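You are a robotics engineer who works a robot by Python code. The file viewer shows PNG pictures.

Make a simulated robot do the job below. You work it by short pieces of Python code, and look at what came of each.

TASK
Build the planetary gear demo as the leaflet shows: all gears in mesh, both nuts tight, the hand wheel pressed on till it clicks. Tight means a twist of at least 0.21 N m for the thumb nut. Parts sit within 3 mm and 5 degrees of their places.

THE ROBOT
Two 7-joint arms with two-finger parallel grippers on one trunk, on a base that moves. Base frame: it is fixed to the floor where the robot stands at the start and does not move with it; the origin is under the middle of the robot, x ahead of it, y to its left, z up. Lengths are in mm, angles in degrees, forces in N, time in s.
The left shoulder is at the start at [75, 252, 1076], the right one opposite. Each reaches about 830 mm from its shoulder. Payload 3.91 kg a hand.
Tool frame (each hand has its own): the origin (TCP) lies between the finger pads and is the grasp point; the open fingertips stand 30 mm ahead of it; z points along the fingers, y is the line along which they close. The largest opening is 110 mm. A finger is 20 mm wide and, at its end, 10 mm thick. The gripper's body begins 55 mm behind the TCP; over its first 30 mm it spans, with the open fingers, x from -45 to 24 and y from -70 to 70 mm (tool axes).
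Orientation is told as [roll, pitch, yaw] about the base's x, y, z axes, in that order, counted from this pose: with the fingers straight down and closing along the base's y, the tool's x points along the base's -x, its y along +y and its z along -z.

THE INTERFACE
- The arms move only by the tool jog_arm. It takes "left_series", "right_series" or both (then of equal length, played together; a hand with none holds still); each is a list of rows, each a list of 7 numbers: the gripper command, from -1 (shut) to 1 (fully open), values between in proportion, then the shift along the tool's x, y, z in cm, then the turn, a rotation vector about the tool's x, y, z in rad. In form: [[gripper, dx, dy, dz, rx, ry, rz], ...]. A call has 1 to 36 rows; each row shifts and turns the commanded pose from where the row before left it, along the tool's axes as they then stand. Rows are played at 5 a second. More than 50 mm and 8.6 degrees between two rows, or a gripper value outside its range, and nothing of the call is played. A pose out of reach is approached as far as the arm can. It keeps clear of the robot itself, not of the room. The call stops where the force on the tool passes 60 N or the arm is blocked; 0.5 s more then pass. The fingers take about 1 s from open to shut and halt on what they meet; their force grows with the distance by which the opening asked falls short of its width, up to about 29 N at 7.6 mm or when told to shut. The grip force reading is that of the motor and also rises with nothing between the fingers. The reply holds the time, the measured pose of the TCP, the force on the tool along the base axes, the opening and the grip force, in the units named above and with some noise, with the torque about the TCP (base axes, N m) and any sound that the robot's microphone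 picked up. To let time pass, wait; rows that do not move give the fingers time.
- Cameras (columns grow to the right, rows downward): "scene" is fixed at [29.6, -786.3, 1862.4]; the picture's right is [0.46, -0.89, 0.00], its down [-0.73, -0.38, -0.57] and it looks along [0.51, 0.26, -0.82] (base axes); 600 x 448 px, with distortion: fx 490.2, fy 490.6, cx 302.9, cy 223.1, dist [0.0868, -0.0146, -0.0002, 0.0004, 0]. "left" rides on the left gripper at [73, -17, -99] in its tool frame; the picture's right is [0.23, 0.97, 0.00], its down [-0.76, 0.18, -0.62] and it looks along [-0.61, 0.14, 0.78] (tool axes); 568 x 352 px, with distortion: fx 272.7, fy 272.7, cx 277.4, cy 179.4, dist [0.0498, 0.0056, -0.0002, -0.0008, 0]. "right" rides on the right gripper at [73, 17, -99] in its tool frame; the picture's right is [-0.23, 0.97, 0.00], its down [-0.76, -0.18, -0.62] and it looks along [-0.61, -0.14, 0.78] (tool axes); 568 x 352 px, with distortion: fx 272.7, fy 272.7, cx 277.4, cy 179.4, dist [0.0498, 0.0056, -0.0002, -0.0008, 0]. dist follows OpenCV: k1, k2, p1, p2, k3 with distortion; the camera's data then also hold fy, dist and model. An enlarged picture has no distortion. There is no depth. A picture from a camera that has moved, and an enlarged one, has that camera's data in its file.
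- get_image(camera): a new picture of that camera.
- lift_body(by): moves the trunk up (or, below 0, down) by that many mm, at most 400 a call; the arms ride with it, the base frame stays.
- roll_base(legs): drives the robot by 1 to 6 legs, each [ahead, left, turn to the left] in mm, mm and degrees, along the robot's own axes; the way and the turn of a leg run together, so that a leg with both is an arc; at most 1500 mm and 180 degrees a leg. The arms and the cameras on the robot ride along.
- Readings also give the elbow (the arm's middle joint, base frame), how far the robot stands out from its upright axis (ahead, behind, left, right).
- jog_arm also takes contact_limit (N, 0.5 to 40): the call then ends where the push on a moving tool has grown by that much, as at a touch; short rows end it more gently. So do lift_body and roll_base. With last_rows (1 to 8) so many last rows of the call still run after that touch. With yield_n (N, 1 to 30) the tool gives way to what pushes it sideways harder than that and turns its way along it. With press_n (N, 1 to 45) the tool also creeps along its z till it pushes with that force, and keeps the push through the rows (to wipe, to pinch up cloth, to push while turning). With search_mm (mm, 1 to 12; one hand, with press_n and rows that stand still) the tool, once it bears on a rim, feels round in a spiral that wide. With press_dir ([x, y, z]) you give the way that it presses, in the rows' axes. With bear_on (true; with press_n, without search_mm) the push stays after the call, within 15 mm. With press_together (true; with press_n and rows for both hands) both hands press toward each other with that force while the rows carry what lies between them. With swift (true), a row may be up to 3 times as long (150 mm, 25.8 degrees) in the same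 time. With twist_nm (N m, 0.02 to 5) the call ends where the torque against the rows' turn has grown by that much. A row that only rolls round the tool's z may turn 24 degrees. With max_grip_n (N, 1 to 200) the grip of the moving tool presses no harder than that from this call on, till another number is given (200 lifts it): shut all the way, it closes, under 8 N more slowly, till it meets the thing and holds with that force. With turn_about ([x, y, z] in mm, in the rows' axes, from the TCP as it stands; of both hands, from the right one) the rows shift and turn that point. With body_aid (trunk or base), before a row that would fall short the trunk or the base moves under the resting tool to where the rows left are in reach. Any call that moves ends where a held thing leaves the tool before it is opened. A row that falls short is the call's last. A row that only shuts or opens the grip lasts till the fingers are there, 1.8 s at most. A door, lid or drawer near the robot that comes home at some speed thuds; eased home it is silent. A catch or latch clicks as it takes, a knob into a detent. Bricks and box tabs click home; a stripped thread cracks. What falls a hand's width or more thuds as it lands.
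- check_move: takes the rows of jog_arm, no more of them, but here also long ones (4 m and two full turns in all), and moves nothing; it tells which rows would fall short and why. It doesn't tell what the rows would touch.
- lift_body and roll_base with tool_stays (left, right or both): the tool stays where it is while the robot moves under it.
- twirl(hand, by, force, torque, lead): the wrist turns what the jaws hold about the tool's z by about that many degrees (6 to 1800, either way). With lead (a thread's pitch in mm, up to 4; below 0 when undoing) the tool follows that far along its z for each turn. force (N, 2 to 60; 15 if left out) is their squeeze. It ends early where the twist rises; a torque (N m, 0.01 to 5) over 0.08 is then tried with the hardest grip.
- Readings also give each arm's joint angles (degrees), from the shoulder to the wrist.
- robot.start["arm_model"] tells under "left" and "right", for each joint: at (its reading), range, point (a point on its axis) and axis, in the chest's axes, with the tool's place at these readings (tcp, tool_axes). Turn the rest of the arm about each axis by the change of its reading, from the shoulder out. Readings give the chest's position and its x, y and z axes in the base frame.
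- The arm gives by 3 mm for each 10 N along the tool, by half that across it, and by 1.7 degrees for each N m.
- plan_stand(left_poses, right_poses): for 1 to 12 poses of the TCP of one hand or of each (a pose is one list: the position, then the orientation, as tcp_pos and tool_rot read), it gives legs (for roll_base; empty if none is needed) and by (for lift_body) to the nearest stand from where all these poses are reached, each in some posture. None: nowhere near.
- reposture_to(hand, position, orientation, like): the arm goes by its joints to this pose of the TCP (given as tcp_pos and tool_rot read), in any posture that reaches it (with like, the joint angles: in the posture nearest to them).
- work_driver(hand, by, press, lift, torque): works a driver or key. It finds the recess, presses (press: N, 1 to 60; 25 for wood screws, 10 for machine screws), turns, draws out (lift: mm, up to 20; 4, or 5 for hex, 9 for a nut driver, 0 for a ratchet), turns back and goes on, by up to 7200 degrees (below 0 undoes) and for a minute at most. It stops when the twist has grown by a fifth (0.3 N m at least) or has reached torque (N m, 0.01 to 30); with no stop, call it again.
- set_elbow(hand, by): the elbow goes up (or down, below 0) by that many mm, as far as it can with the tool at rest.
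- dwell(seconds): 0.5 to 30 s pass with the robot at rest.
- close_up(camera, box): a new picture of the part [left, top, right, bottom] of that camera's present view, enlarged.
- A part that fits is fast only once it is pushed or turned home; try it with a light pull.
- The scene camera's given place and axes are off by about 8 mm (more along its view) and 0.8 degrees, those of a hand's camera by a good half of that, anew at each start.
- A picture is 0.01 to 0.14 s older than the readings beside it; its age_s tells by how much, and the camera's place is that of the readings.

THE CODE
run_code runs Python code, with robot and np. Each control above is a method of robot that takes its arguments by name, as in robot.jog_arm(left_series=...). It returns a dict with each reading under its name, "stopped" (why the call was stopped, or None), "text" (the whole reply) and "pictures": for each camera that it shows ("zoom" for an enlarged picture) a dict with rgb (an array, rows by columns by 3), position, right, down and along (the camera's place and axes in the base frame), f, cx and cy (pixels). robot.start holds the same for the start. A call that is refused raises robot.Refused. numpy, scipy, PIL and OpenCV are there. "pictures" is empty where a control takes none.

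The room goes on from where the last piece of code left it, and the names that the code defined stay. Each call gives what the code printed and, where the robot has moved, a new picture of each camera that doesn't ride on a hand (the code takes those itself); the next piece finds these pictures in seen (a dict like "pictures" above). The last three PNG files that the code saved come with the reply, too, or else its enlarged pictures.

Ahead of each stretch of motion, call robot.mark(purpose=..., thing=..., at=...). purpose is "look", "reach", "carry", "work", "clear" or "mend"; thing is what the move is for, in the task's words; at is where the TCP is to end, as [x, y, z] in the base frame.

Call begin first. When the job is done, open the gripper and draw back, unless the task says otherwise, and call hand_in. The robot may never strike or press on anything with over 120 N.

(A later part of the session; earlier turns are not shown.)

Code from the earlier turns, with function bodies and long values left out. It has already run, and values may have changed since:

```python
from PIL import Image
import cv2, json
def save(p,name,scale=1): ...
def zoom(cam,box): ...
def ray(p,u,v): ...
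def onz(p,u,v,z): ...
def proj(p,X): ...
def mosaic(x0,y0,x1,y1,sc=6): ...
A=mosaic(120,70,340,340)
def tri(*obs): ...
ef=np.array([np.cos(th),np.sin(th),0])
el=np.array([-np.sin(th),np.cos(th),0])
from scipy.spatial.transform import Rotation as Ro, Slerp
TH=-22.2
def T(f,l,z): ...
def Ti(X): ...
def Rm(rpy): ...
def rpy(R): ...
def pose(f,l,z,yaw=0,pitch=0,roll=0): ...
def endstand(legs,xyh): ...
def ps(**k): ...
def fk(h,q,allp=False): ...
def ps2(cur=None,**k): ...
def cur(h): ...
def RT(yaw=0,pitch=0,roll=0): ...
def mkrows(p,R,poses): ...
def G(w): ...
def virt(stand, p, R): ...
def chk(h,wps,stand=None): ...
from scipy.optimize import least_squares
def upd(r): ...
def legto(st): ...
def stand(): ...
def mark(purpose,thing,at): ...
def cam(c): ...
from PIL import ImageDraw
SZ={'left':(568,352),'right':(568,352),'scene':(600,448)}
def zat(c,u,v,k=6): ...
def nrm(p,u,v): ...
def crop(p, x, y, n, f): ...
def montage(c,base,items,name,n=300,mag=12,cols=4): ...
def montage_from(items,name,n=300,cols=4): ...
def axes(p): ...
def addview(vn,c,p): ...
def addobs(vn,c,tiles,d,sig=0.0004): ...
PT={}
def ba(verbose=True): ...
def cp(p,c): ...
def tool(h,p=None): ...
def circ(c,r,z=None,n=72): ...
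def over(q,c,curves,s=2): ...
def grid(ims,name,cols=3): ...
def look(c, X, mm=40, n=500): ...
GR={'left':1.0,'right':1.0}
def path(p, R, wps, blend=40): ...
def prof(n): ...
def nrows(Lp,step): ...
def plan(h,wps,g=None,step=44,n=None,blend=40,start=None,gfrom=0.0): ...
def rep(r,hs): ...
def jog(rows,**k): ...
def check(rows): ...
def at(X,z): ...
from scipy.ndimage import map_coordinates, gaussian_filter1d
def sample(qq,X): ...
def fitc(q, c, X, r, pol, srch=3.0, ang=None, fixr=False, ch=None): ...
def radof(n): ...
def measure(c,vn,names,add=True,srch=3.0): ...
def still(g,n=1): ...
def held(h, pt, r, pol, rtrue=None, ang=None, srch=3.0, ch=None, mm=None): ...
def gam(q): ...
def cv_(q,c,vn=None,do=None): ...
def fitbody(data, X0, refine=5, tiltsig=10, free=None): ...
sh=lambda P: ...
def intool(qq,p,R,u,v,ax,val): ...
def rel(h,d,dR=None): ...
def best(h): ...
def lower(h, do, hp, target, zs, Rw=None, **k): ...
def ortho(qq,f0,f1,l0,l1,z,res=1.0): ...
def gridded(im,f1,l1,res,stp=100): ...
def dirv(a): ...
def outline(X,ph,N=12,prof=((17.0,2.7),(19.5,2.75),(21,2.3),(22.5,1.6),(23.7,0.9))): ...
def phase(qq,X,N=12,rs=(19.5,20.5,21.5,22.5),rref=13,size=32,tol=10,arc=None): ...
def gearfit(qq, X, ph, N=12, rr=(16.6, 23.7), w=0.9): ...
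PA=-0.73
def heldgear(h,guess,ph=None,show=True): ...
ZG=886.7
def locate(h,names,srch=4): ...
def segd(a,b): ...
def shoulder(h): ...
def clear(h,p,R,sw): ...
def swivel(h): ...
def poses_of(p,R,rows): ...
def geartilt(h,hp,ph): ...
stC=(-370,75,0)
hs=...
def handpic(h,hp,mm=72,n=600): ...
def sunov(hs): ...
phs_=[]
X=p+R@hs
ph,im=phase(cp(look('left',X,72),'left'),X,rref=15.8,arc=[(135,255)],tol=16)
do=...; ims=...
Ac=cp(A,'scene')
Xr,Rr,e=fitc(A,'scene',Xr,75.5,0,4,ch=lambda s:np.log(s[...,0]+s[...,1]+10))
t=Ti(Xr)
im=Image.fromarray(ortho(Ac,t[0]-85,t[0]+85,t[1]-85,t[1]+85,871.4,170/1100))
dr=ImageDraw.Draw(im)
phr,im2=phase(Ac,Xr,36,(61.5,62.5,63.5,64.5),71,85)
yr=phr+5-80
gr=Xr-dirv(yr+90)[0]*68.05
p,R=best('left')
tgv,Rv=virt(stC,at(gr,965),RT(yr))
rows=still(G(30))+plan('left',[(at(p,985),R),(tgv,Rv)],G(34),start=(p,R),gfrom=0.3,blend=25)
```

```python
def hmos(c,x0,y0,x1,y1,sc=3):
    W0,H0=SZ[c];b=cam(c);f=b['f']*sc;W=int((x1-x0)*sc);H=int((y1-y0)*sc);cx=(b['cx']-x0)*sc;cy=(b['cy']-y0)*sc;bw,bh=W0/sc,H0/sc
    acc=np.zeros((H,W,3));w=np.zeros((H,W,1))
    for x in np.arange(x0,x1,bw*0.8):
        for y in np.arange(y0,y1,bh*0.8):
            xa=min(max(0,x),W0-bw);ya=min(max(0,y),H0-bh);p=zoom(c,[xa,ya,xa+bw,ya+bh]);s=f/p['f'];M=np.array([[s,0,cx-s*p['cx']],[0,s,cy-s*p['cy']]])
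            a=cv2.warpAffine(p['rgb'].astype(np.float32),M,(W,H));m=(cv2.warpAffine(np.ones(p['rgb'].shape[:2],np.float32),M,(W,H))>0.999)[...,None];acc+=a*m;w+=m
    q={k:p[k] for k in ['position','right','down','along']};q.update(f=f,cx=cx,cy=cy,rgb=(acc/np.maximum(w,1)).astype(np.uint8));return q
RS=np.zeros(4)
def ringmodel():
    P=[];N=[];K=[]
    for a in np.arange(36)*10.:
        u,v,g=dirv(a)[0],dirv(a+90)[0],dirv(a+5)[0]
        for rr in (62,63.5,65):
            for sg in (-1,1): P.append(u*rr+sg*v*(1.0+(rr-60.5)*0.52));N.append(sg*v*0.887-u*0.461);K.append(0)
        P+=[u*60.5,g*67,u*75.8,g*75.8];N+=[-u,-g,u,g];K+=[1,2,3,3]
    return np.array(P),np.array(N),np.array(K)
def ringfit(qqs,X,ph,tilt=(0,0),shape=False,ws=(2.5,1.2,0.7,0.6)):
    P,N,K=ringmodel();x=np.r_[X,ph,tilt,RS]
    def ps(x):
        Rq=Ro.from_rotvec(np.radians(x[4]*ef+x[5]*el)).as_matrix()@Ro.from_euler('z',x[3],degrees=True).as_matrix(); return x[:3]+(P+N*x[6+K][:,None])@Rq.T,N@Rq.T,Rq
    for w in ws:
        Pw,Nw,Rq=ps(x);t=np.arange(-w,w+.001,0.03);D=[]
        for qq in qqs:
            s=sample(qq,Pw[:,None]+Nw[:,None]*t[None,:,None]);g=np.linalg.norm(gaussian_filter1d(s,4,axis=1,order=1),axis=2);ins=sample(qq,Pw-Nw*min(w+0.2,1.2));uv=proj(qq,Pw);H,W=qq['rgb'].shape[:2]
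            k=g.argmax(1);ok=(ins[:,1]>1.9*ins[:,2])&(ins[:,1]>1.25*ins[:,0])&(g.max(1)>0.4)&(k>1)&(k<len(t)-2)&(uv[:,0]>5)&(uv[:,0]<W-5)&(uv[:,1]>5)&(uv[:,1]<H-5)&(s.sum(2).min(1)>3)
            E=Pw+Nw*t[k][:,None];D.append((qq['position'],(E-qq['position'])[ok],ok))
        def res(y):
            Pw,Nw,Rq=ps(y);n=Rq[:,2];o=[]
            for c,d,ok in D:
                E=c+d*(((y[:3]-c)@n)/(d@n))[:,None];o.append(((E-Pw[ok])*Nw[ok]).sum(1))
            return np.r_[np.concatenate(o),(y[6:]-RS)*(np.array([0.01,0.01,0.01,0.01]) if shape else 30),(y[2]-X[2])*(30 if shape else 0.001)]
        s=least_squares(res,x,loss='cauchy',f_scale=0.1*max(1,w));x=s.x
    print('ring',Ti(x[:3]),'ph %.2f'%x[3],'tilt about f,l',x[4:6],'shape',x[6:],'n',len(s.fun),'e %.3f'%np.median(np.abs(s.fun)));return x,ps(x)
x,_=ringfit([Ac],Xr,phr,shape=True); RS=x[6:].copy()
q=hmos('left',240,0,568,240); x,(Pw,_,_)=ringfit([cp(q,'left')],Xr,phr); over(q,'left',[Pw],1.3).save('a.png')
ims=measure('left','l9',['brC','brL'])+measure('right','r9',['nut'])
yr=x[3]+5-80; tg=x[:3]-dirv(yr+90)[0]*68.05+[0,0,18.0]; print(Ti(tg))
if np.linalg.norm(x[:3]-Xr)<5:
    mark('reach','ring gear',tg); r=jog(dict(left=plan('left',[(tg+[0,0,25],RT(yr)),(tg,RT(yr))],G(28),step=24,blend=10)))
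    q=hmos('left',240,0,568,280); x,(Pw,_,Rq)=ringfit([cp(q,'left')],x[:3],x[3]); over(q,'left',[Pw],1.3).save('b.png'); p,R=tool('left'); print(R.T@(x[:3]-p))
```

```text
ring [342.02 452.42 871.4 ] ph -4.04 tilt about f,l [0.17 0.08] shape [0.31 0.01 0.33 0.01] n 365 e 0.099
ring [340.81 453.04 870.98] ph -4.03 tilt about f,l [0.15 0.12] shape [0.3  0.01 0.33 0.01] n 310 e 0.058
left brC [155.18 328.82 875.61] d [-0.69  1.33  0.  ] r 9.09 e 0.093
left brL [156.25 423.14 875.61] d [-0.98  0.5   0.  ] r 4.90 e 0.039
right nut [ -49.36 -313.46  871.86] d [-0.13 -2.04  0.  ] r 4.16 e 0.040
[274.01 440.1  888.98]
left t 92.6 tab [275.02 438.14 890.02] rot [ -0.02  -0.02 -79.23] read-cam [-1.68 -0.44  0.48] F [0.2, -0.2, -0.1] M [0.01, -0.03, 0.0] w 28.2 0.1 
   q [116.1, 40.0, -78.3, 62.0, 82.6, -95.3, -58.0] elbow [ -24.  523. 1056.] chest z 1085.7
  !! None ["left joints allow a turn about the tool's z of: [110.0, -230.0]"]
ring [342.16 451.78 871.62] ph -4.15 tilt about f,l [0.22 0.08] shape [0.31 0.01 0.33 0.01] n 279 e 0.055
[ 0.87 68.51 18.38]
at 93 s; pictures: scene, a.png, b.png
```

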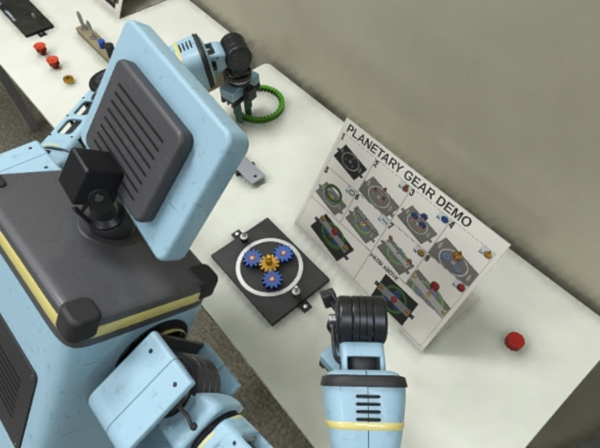

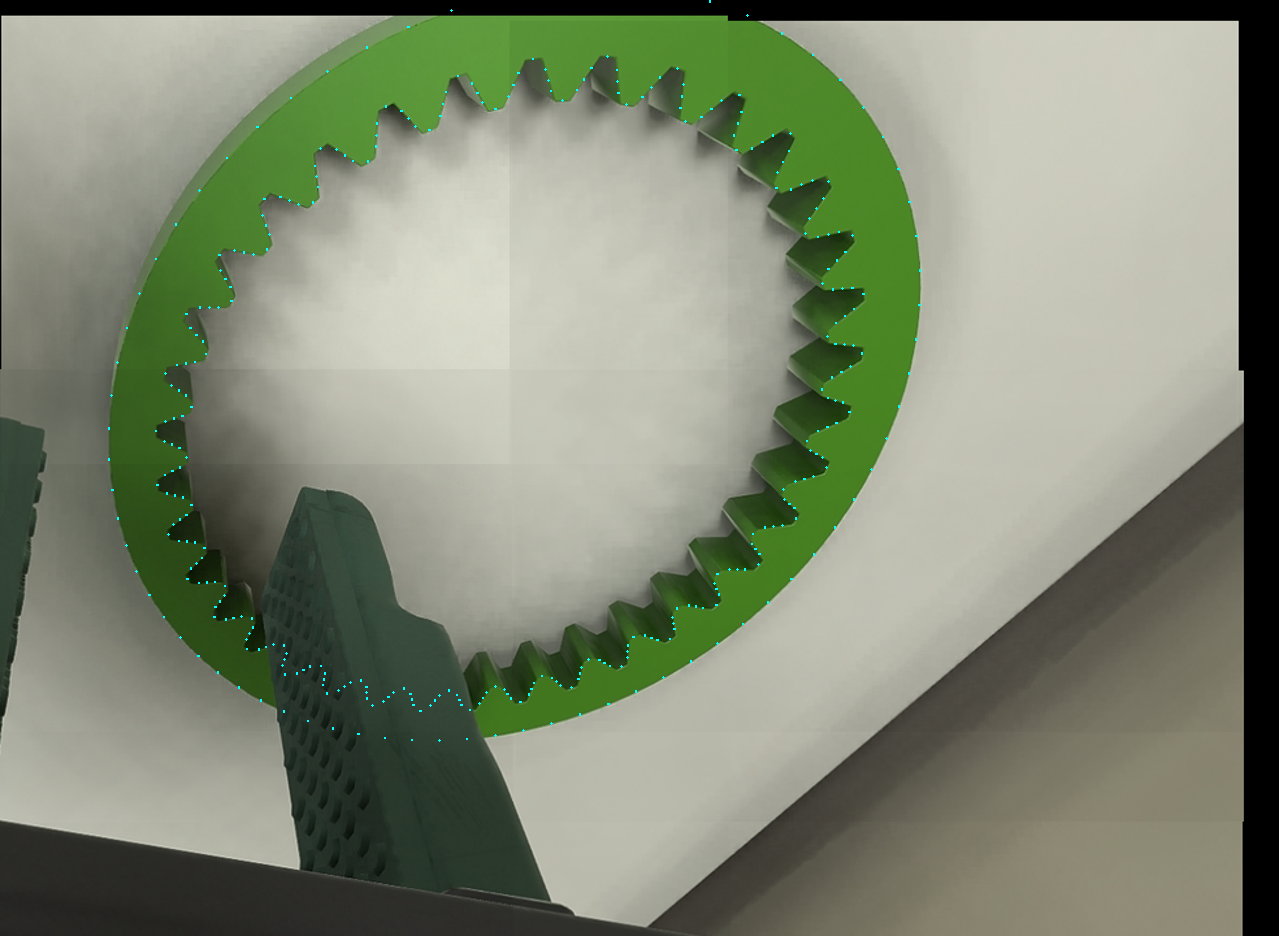

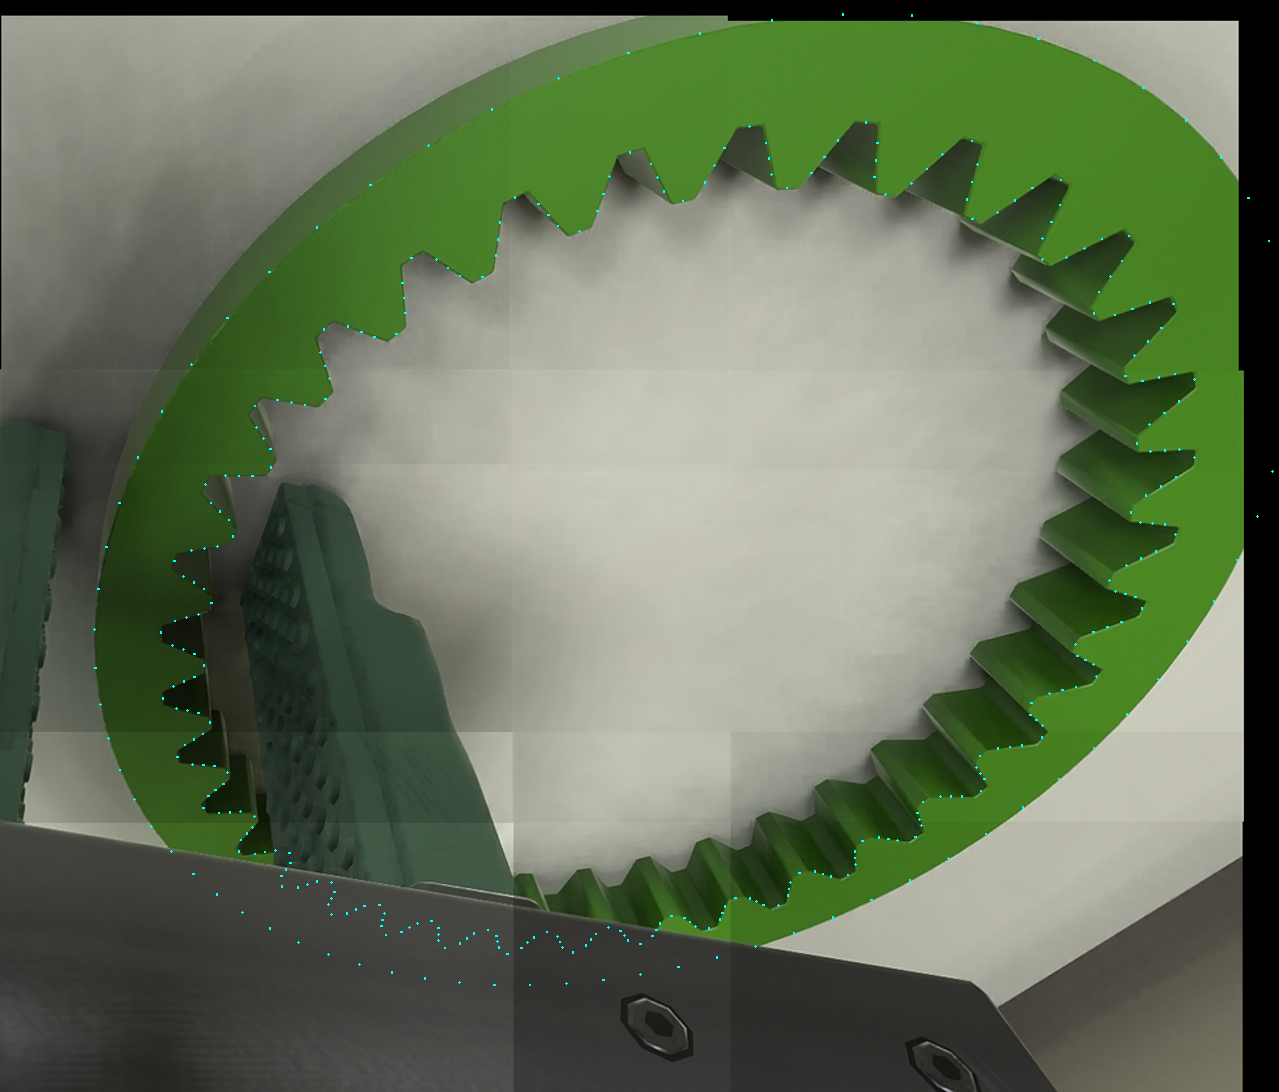

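```python
r=jog(dict(left=[[G(21),0.08,0.03,0.03,0,0,0]]+still(-1)),max_grip_n=16)
p,R=best('left'); yp=PA+5-90; tg=at(PT['pinC']-dirv(yp+90)[0]*68.05,930)
def heldring(name=None,tilt=(0,0),hr=(0,68.1,18.2)):
    p,R=tool('left'); q=hmos('left',240,0,568,280); x,(Pw,_,Rq)=ringfit([cp(q,'left')],p+R@np.array(hr,float),rpy(R)[2]-TH+85,tilt,ws=(3,2.5,1.2,0.7,0.6))
    if name: over(q,'left',[Pw],1).save(name)
    print('in tool',R.T@(x[:3]-p)); return R.T@(x[:3]-p),R.T@Rq,x
if 13<r['left_width']<17:
    mark('carry','ring gear',tg); r=jog(dict(left=plan('left',[(at(p,950)-10*ef-5*el,R)],start=(p,R),step=24)))
    hr,Rr_,x=heldring('a.png')
```

```text
left t 93.6 tab [274.82 441.17 889.51] rot [  0.03  -0.08 -79.15] read-cam [-0.44 -1.33  1.89] F [0.8, -0.4, -0.2] M [-0.02, -0.01, -0.03] w 15.5 13.9 
   q [116.1, 40.1, -78.3, 61.9, 82.6, -95.3, -58.1] elbow [ -22.  524. 1054.] chest z 1085.7
  !! None ["left joints allow a turn about the tool's z of: [110.0, -230.0]"]
left t 95.0 tab [263.89 434.   949.11] rot [ -0.24  -0.14 -79.11] read-cam [ 0.59 -1.42  0.99] F [-0.4, -0.2, -1.3] M [0.01, 0.06, 0.04] w 15.4 16.7 
   q [121.9, 40.7, -78.0, 64.3, 85.1, -101.3, -56.0] elbow [ -23.  524. 1085.] chest z 1085.4
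  !! None ["left joints allow a turn about the tool's z of: [110.0, -230.0]"]
ring [330.79 446.21 930.36] ph 5.96 tilt about f,l [0.05 0.29] shape [0.31 0.01 0.33 0.01] n 266 e 0.034
in tool [-0.6  68.07 18.46]
at 95 s; pictures: scene, a.png
```

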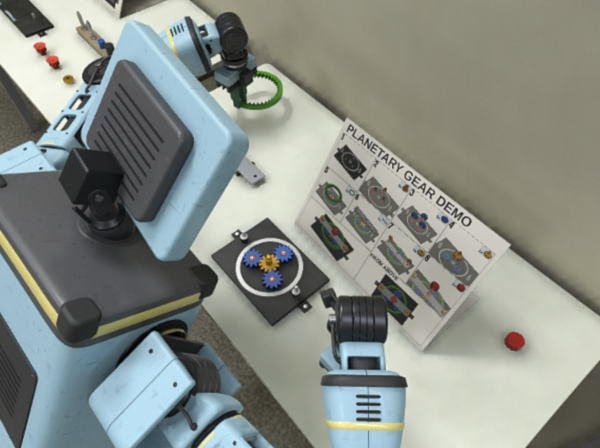

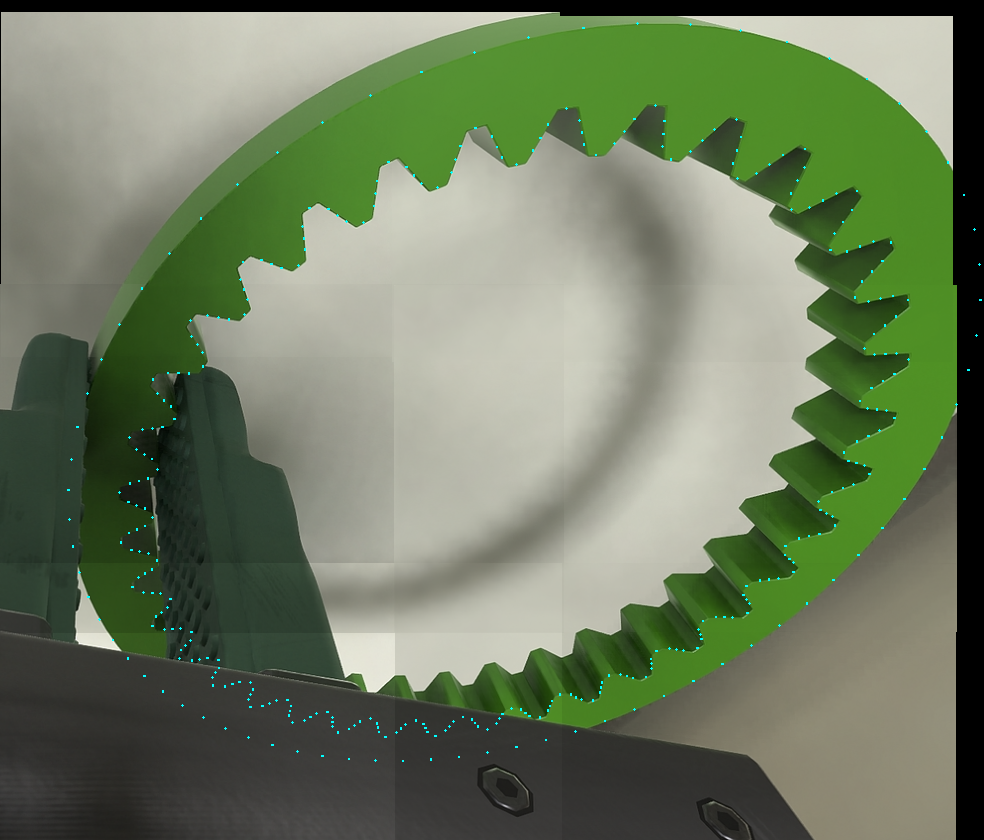

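```python
for n in ['pinR','pinL','pinF']:
    X=at(PT[n],ZG); phase(cp(look('scene',X,60),'scene'),X)
p,R=best('left'); Rp=RT(yp); tg=at(PT['pinC'],ZG+23)-Rp@hr
rows=plan('left',[(T(10,210,980),RT(yp+2)),(at(tg,980),Rp),(tg,Rp)],start=(p,R),blend=25,step=40)
if check(dict(left=rows)):
    r=jog(dict(left=rows)); print(Ti(tg)); hr,Rr_,x=heldring('a.png',hr=hr)
    do,ims=locate('left',['studL','pinL','pinR','pinF']); grid(ims,'b.png',4); print('offset',Ti(x[:3]+do)-Ti(PT['pinC']))
```

```text
phase 14.81 strength 0.22
phase 13.89 strength 0.22
phase 13.79 strength 0.19
left t 99.0 tab [-54.28  -5.91 924.85] rot [  0.3    0.11 -85.9 ] read-cam [-0.3   2.16  0.75] F [-0.1, 0.3, -1.1] M [0.02, 0.07, -0.04] w 15.5 17.3 
   q [126.4, -1.8, -86.8, 110.8, 95.6, -91.3, 26.9] elbow [  38.  290. 1104.] chest z 1086.5
  !! None ["left joints allow a turn about the tool's z of: [200.0, -160.0]"]
[-56.    -5.06 928.16]
ring [ 13.78  -1.65 906.75] ph -0.83 tilt about f,l [ 0.35 -0.2 ] shape [0.31 0.01 0.33 0.01] n 247 e 0.055
in tool [-0.65 68.1  18.46]
   pinL [-0.61  2.11  0.  ] r 2.80 e 0.018 True
   pinR [2.42 5.27 0.  ] r 3.10 e 0.228 False
   pinF [-0.07  1.83  0.  ] r 2.80 e 0.020 True
  offset [-0.05  2.46  0.86] prior [-0.15  1.08  0.37] res [0.07 0.06]
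offset [ 0.87  1.2  13.99]
at 99 s; pictures: scene, a.png, b.png
```

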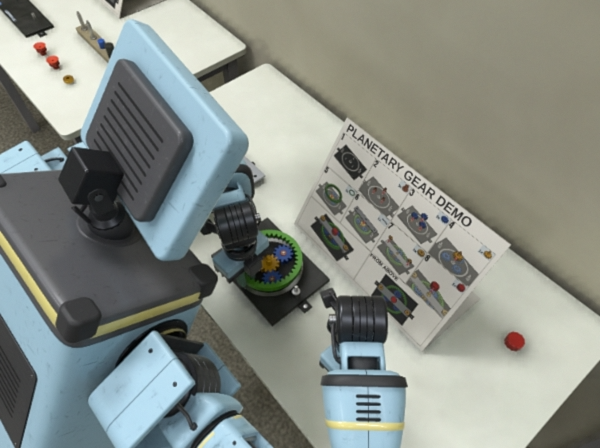

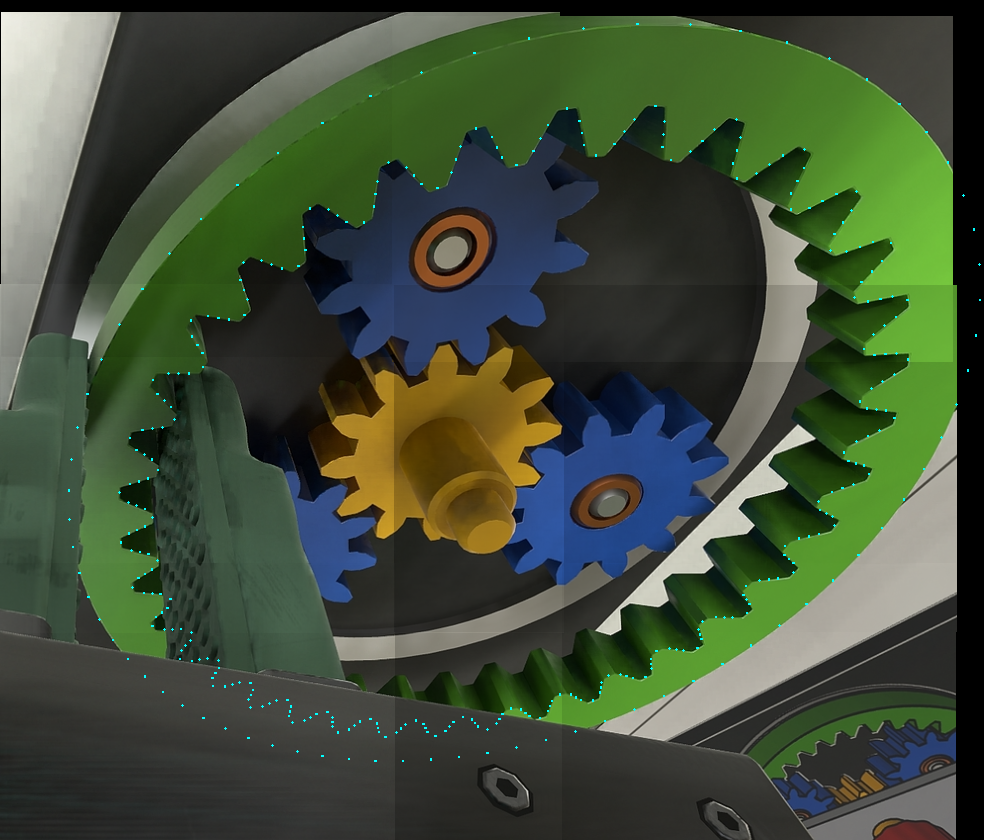

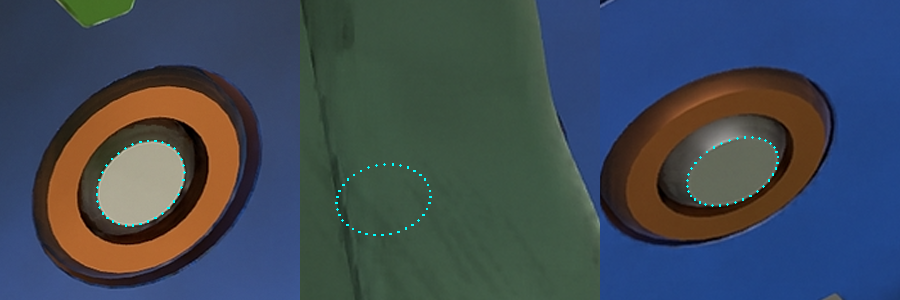

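```python
qs_=look('scene',at(PT['pinC'],900),175,900); xs,_=ringfit([cp(qs_,'scene')],x[:3]+do,x[3],x[4:6],ws=(1.2,0.7,0.6))
o=cp(qs_,'scene')['position']; Xz=o+(xs[:3]-o)*((x[2]+do[2]-o[2])/(xs[2]-o[2])); print('scene says offset',Ti(Xz)-Ti(PT['pinC']))
if np.linalg.norm(Xz-x[:3]-do)<0.7:
    r=lower('left',do,hr,PT['pinC'],[ZG+19,ZG+17,ZG+14,ZG+11,ZG+7,ZG+3,ZG+0.2],contact_limit=3)
    hr2,Rr2,x2=heldring('a.png',hr=hr); do,ims=locate('left',['pinL','pinF']); print('ring top',Ti(x2[:3]+do)); save(look('scene',at(PT['pinC'],885),175,900),'b.png')
```

```text
ring [ 12.21   0.3  907.87] ph -0.77 tilt about f,l [ 0.4  -0.15] shape [0.31 0.01 0.33 0.01] n 245 e 0.059
scene says offset [ 0.37  1.02 13.99]
offset of part [ 0.87  1.2  13.99]
left t 100.9 tab [-54.55  -6.7  904.88] rot [  0.38   0.18 -85.83] read-cam [-1.97  0.99  0.62] F [0.3, 0.4, -0.2] M [0.01, 0.06, 0.06] w 15.5 16.6 
   q [124.5, -2.1, -89.0, 110.9, 93.1, -89.9, 27.2] elbow [  37.  285. 1097.] chest z 1086.4
  !! None ["left joints allow a turn about the tool's z of: [200.0, -140.0]"]
ring [ 13.54  -2.32 886.88] ph -0.75 tilt about f,l [ 0.33 -0.31] shape [0.31 0.01 0.33 0.01] n 247 e 0.056
in tool [-0.64 68.1  18.45]
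   pinL [-1.32  1.71  0.  ] r 2.81 e 0.003 True
   pinF [-1.14  1.56  0.  ] r 2.81 e 0.019 True
  offset [-0.67  2.11  0.22] prior [-0.98  0.5   0.31] res [0.06 0.03]
ring top [ 12.12  -0.62 887.1 ]
at 101 s; pictures: scene, a.png, b.png
```

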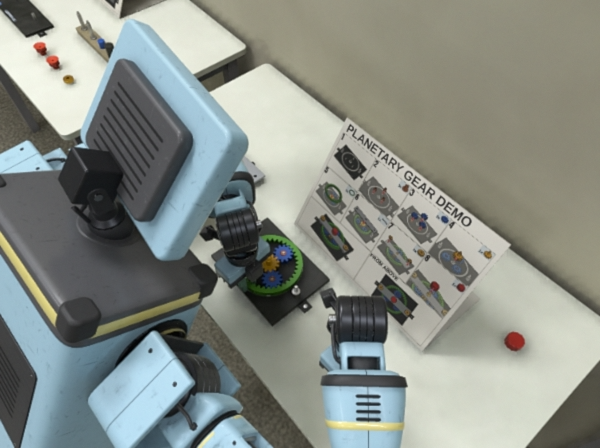

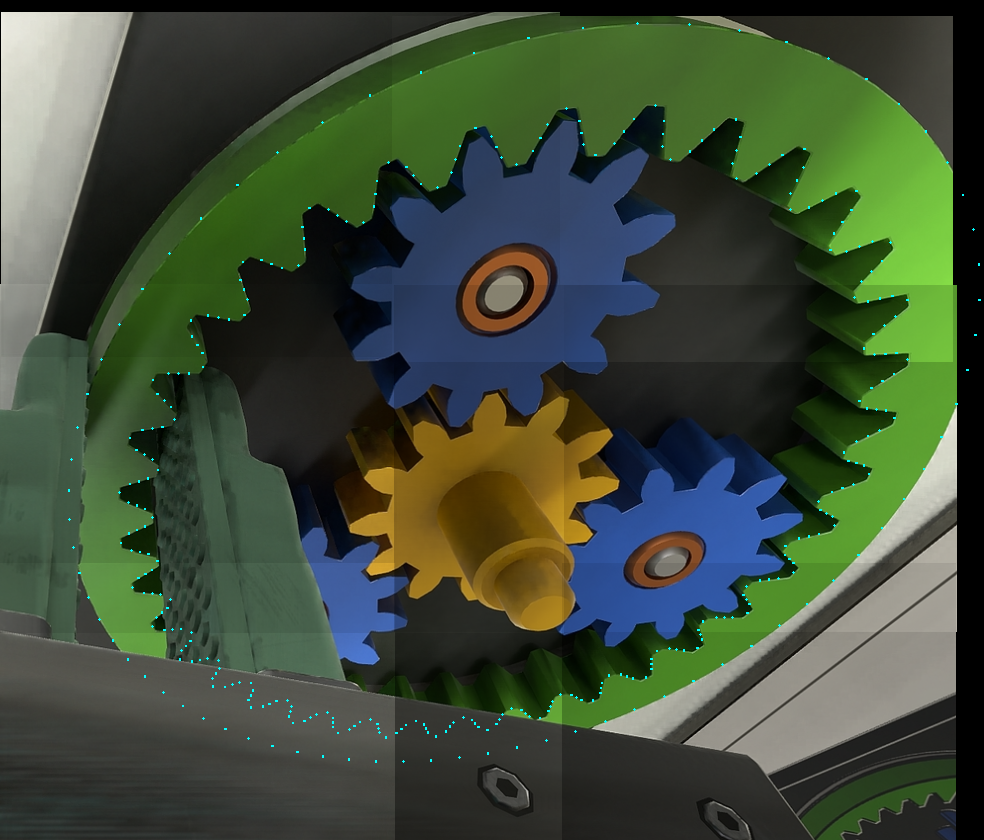

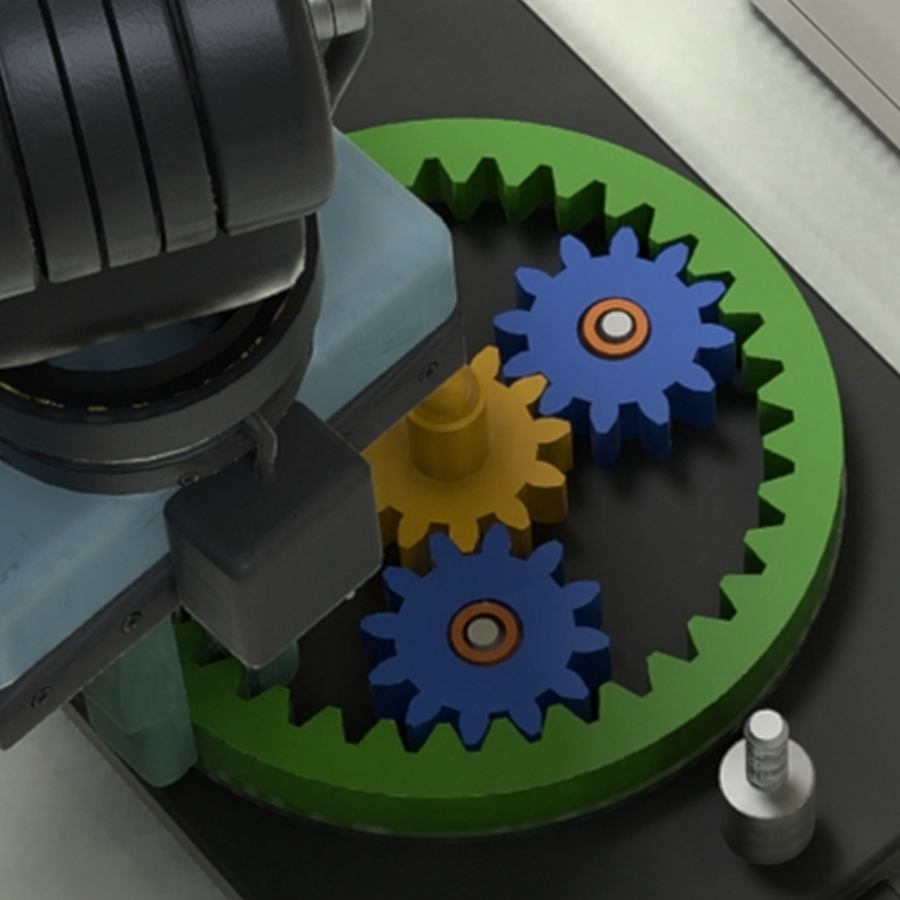

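```python
p,R=best('left'); yb=-90.77; tg=at(PT['brC'],900.2)
GR['left']=G(24)
rows=still(G(24))+plan('left',[(at(p,975),R),(at(tg,965),RT(yb)),(tg,RT(yb))],G(62),start=(p,R),gfrom=0.2,blend=30)
if check(dict(left=rows)):
    mark('reach','bridge',tg); r=jog(dict(left=rows)); print(Ti(tg))
    hb,im=held('left',[0,0,24.5],9.1,0,9.1)
    p,R=tool('left'); X=p+R@hb; q=hmos('left',150,0,420,230); t=Ti(X); grid([im,Image.fromarray(ortho(cp(q,'left'),t[0]-40,t[0]+40,t[1]-50,t[1]+75,X[2],0.1))],'a.png',1)
    qs_=look('scene',at(PT['pinC'],885),175,900); xring,(Pw,_,_)=ringfit([cp(qs_,'scene')],at(PT['pinC'],ZG),PA,ws=(1.2,0.7,0.6))
    b=PT['studR']; over(qs_,'scene',[circ(b,9,889.6),circ(b,9,869.7)],1).save('b.png')
```

```text
left t 105.1 tab [154.68 329.12 898.43] rot [  0.01  -0.18 -90.41] read-cam [-0.47  0.82 -0.03] F [0.0, -0.3, 0.0] M [-0.01, -0.03, -0.02] w 62.4 0.2 
   q [117.8, 48.2, -82.9, 102.0, 88.6, -94.6, -36.8] elbow [ -53.  560. 1063.] chest z 1086.7
  !! None ["left joints allow a turn about the tool's z of: [130.0, -210.0]"]
[155.87 327.49 900.2 ]
held [-3.3   1.37 24.51] r 9.127 e 0.055 by size [-3.08  1.31 24.14]
ring [ 11.54  -1.43 888.05] ph -0.70 tilt about f,l [0.08 0.  ] shape [0.31 0.01 0.34 0.01] n 173 e 0.053
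at 105 s; pictures: scene, a.png, b.png
```

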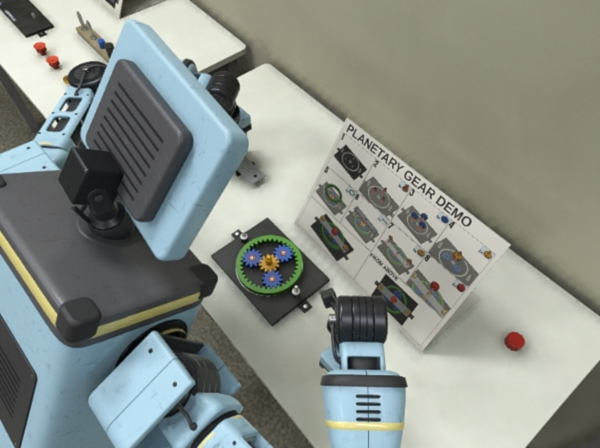

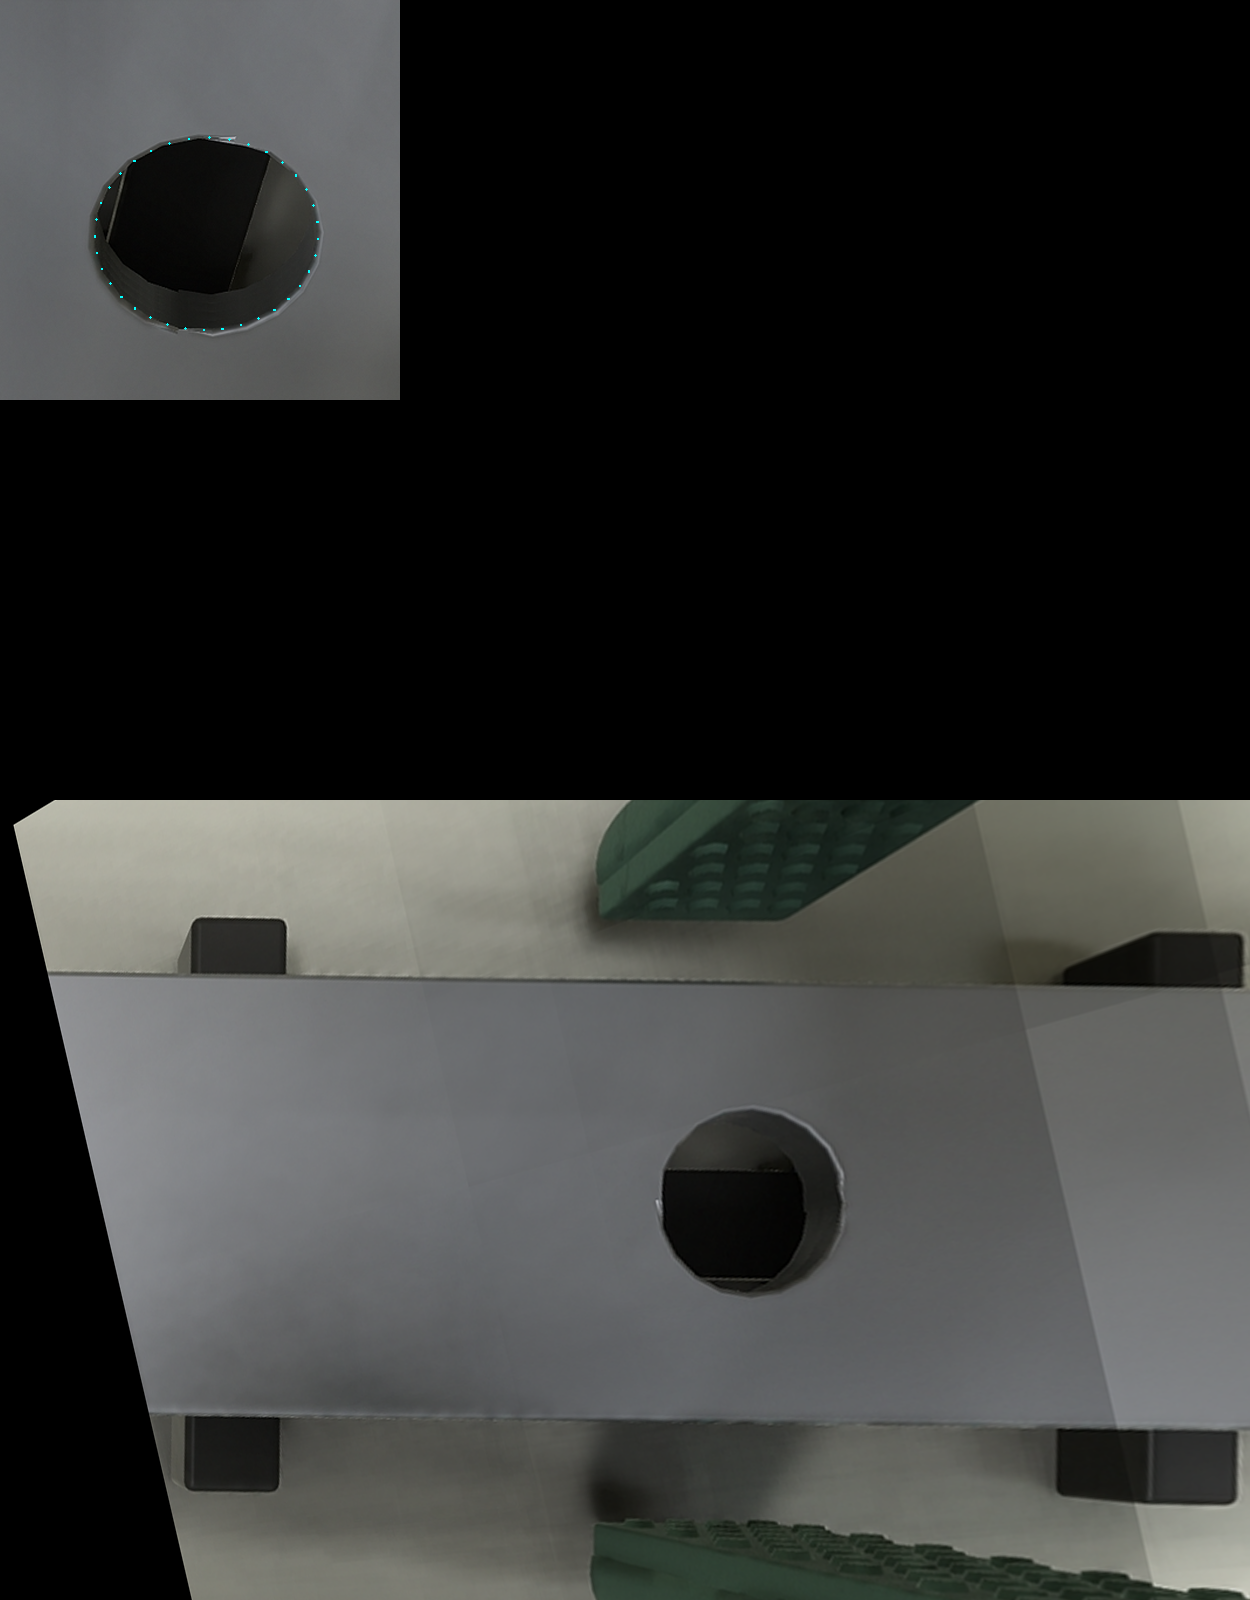

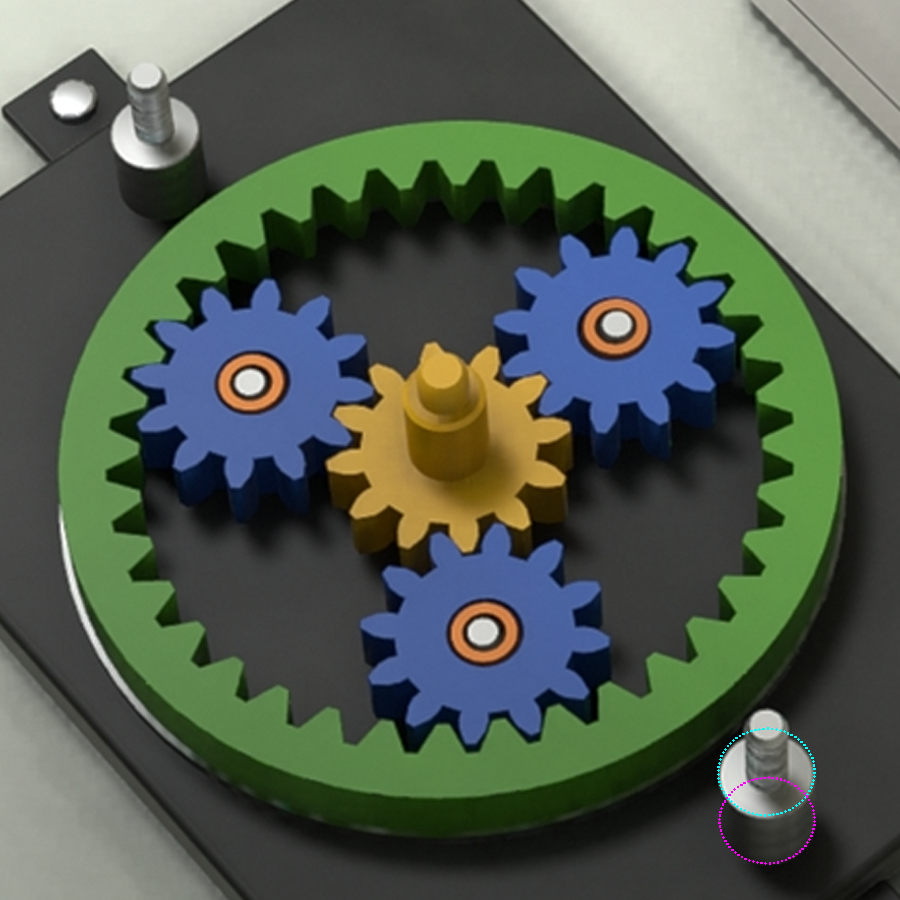

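```python
o=cp(qs_,'scene')['position']; RINGP=o+(xring[:3]-o)*((ZG-o[2])/(xring[2]-o[2])); print('ring at',Ti(RINGP))
r=jog(dict(left=[[G(52),-0.29,0.11,0.03,0,0,np.radians(0.3)]]+still(-1)),max_grip_n=14)
hb,im0=held('left',[0,0,23.6],9.1,0,9.1)
p,R=best('left'); tg=at(PT['pinC'],951); Rp=RT(-90+PA)
rows=plan('left',[(at(p,972),R),(at(tg,975),Rp),(tg,Rp)],start=(p,R),blend=30,step=38)
if 42<r['left_width']<46 and check(dict(left=rows)):
    mark('carry','bridge',tg); r=jog(dict(left=rows)); print(Ti(tg)); hb,im=held('left',[0,0,23.6],9.1,0,9.1)
    q=hmos('left',100,0,480,240); xr,(Pw,_,_)=ringfit([cp(q,'left')],RINGP,PA); do=RINGP-xr[:3]; print('do',do)
    over(q,'left',[Pw],1).save('a.png'); p,R=tool('left'); X=p+do+R@hb; print('offset',Ti(X)-Ti(PT['pinC']))
    cv=[circ(X+R@[s*95,0,0],4.9) for s in (-1,1)]; grid([im0,im,over(look('scene',at(PT['studR'],915),70,600),'scene',cv,1)],'b.png')
```

```text
ring at [ 11.99  -0.77 886.7 ]
left t 106.4 tab [155.14 325.47 897.78] rot [ -0.01  -0.14 -90.76] read-cam [-0.01  0.78  1.82] F [-0.2, -0.1, 0.6] M [0.01, 0.01, 0.04] w 44.0 14.8 
   q [117.8, 47.7, -82.9, 101.9, 88.6, -94.7, -36.8] elbow [ -49.  558. 1064.] chest z 1086.7
  !! None ["left joints allow a turn about the tool's z of: [130.0, -210.0]"]
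held [ 0.68  0.33 23.6 ] r 9.058 e 0.068 by size [ 0.35  0.42 24.19]
left t 109.6 tab [ 13.19  -0.49 951.16] rot [ -0.02   0.26 -90.71] read-cam [ 0.17  0.54 -0.46] F [-0.7, -0.2, -1.6] M [-0.03, -0.01, 0.03] w 44.0 14.3 
   q [127.1, 0.9, -83.6, 100.5, 96.6, -95.5, 9.5] elbow [  35.  306. 1110.] chest z 1084.5
  !! None ["left joints allow a turn about the tool's z of: [180.0, -180.0]"]
[ 11.93  -0.59 951.  ]
held [ 0.53  0.26 23.6 ] r 9.019 e 0.079 by size [-0.1   0.43 24.73]
ring [ 12.85  -2.17 887.58] ph -0.75 tilt about f,l [0.19 0.12] shape [0.31 0.01 0.33 0.01] n 151 e 0.034
do [-0.27  1.63 -0.88]
offset [ 0.82  1.51 31.93]
at 110 s; pictures: scene, a.png, b.png
```

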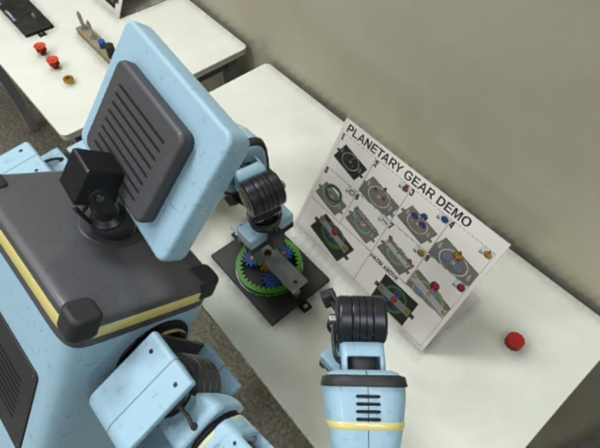

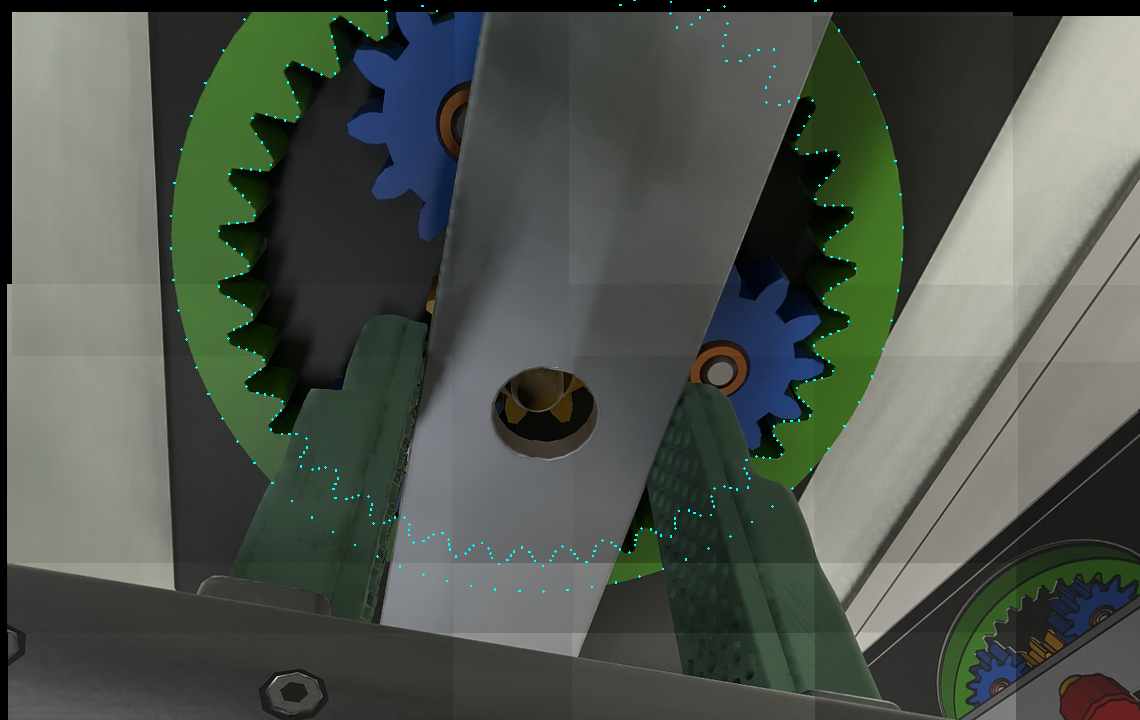

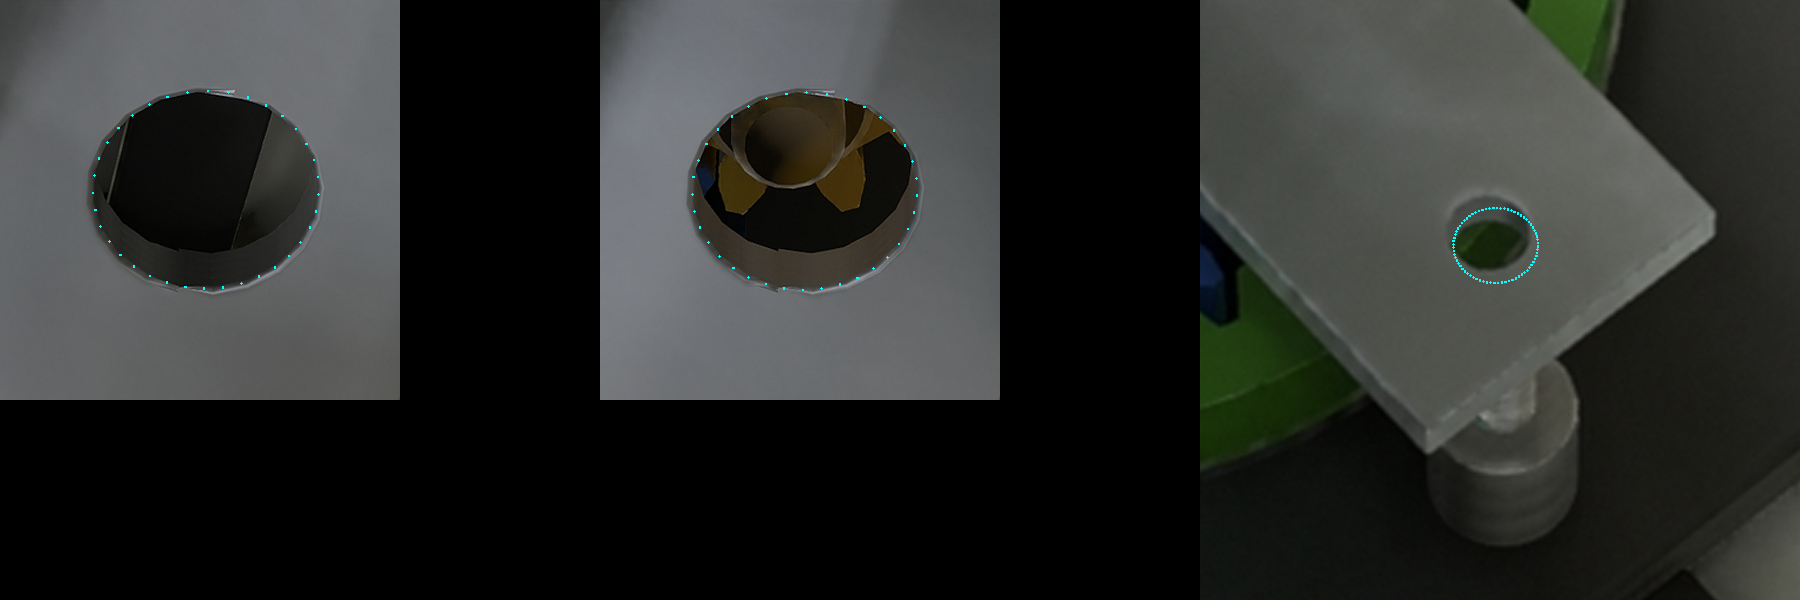

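```python
hb=np.array([0.6,0.33,23.7]); ZB=894.9
r=lower('left',do,hb,PT['pinC'],[ZB+27,ZB+22,ZB+18,ZB+14,ZB+9,ZB+4,ZB],contact_limit=4)
q=hmos('left',100,0,480,240); xr,(Pw,_,_)=ringfit([cp(q,'left')],RINGP,PA); do=RINGP-xr[:3]; p,R=tool('left'); print('bridge top',Ti(p+do+R@hb))
save(q,'a.png'); grid([over(look('scene',at(PT['studR'],895),70,600),'scene',[circ(PT['studR'],4.9,ZB)],1)],'b.png')
```

```text
offset of part [ 0.73  2.21 32.97]
left t 111.4 tab [ 11.24  -1.61 919.29] rot [  0.11   0.11 -90.81] read-cam [0.1  0.04 0.91] F [-0.2, -0.1, -1.6] M [0.0, 0.0, -0.03] w 44.0 14.7 
   q [124.2, 0.8, -86.3, 101.2, 93.3, -93.3, 9.8] elbow [  40.  305. 1093.] chest z 1084.5
  !! None ["left joints allow a turn about the tool's z of: [180.0, -160.0]"]
ring [ 11.6   -1.45 886.96] ph -0.82 tilt about f,l [ 0.12 -0.02] shape [0.31 0.01 0.33 0.01] n 172 e 0.032
bridge top [ 12.02  -0.29 895.33]
at 111 s; pictures: scene, a.png, b.png
```

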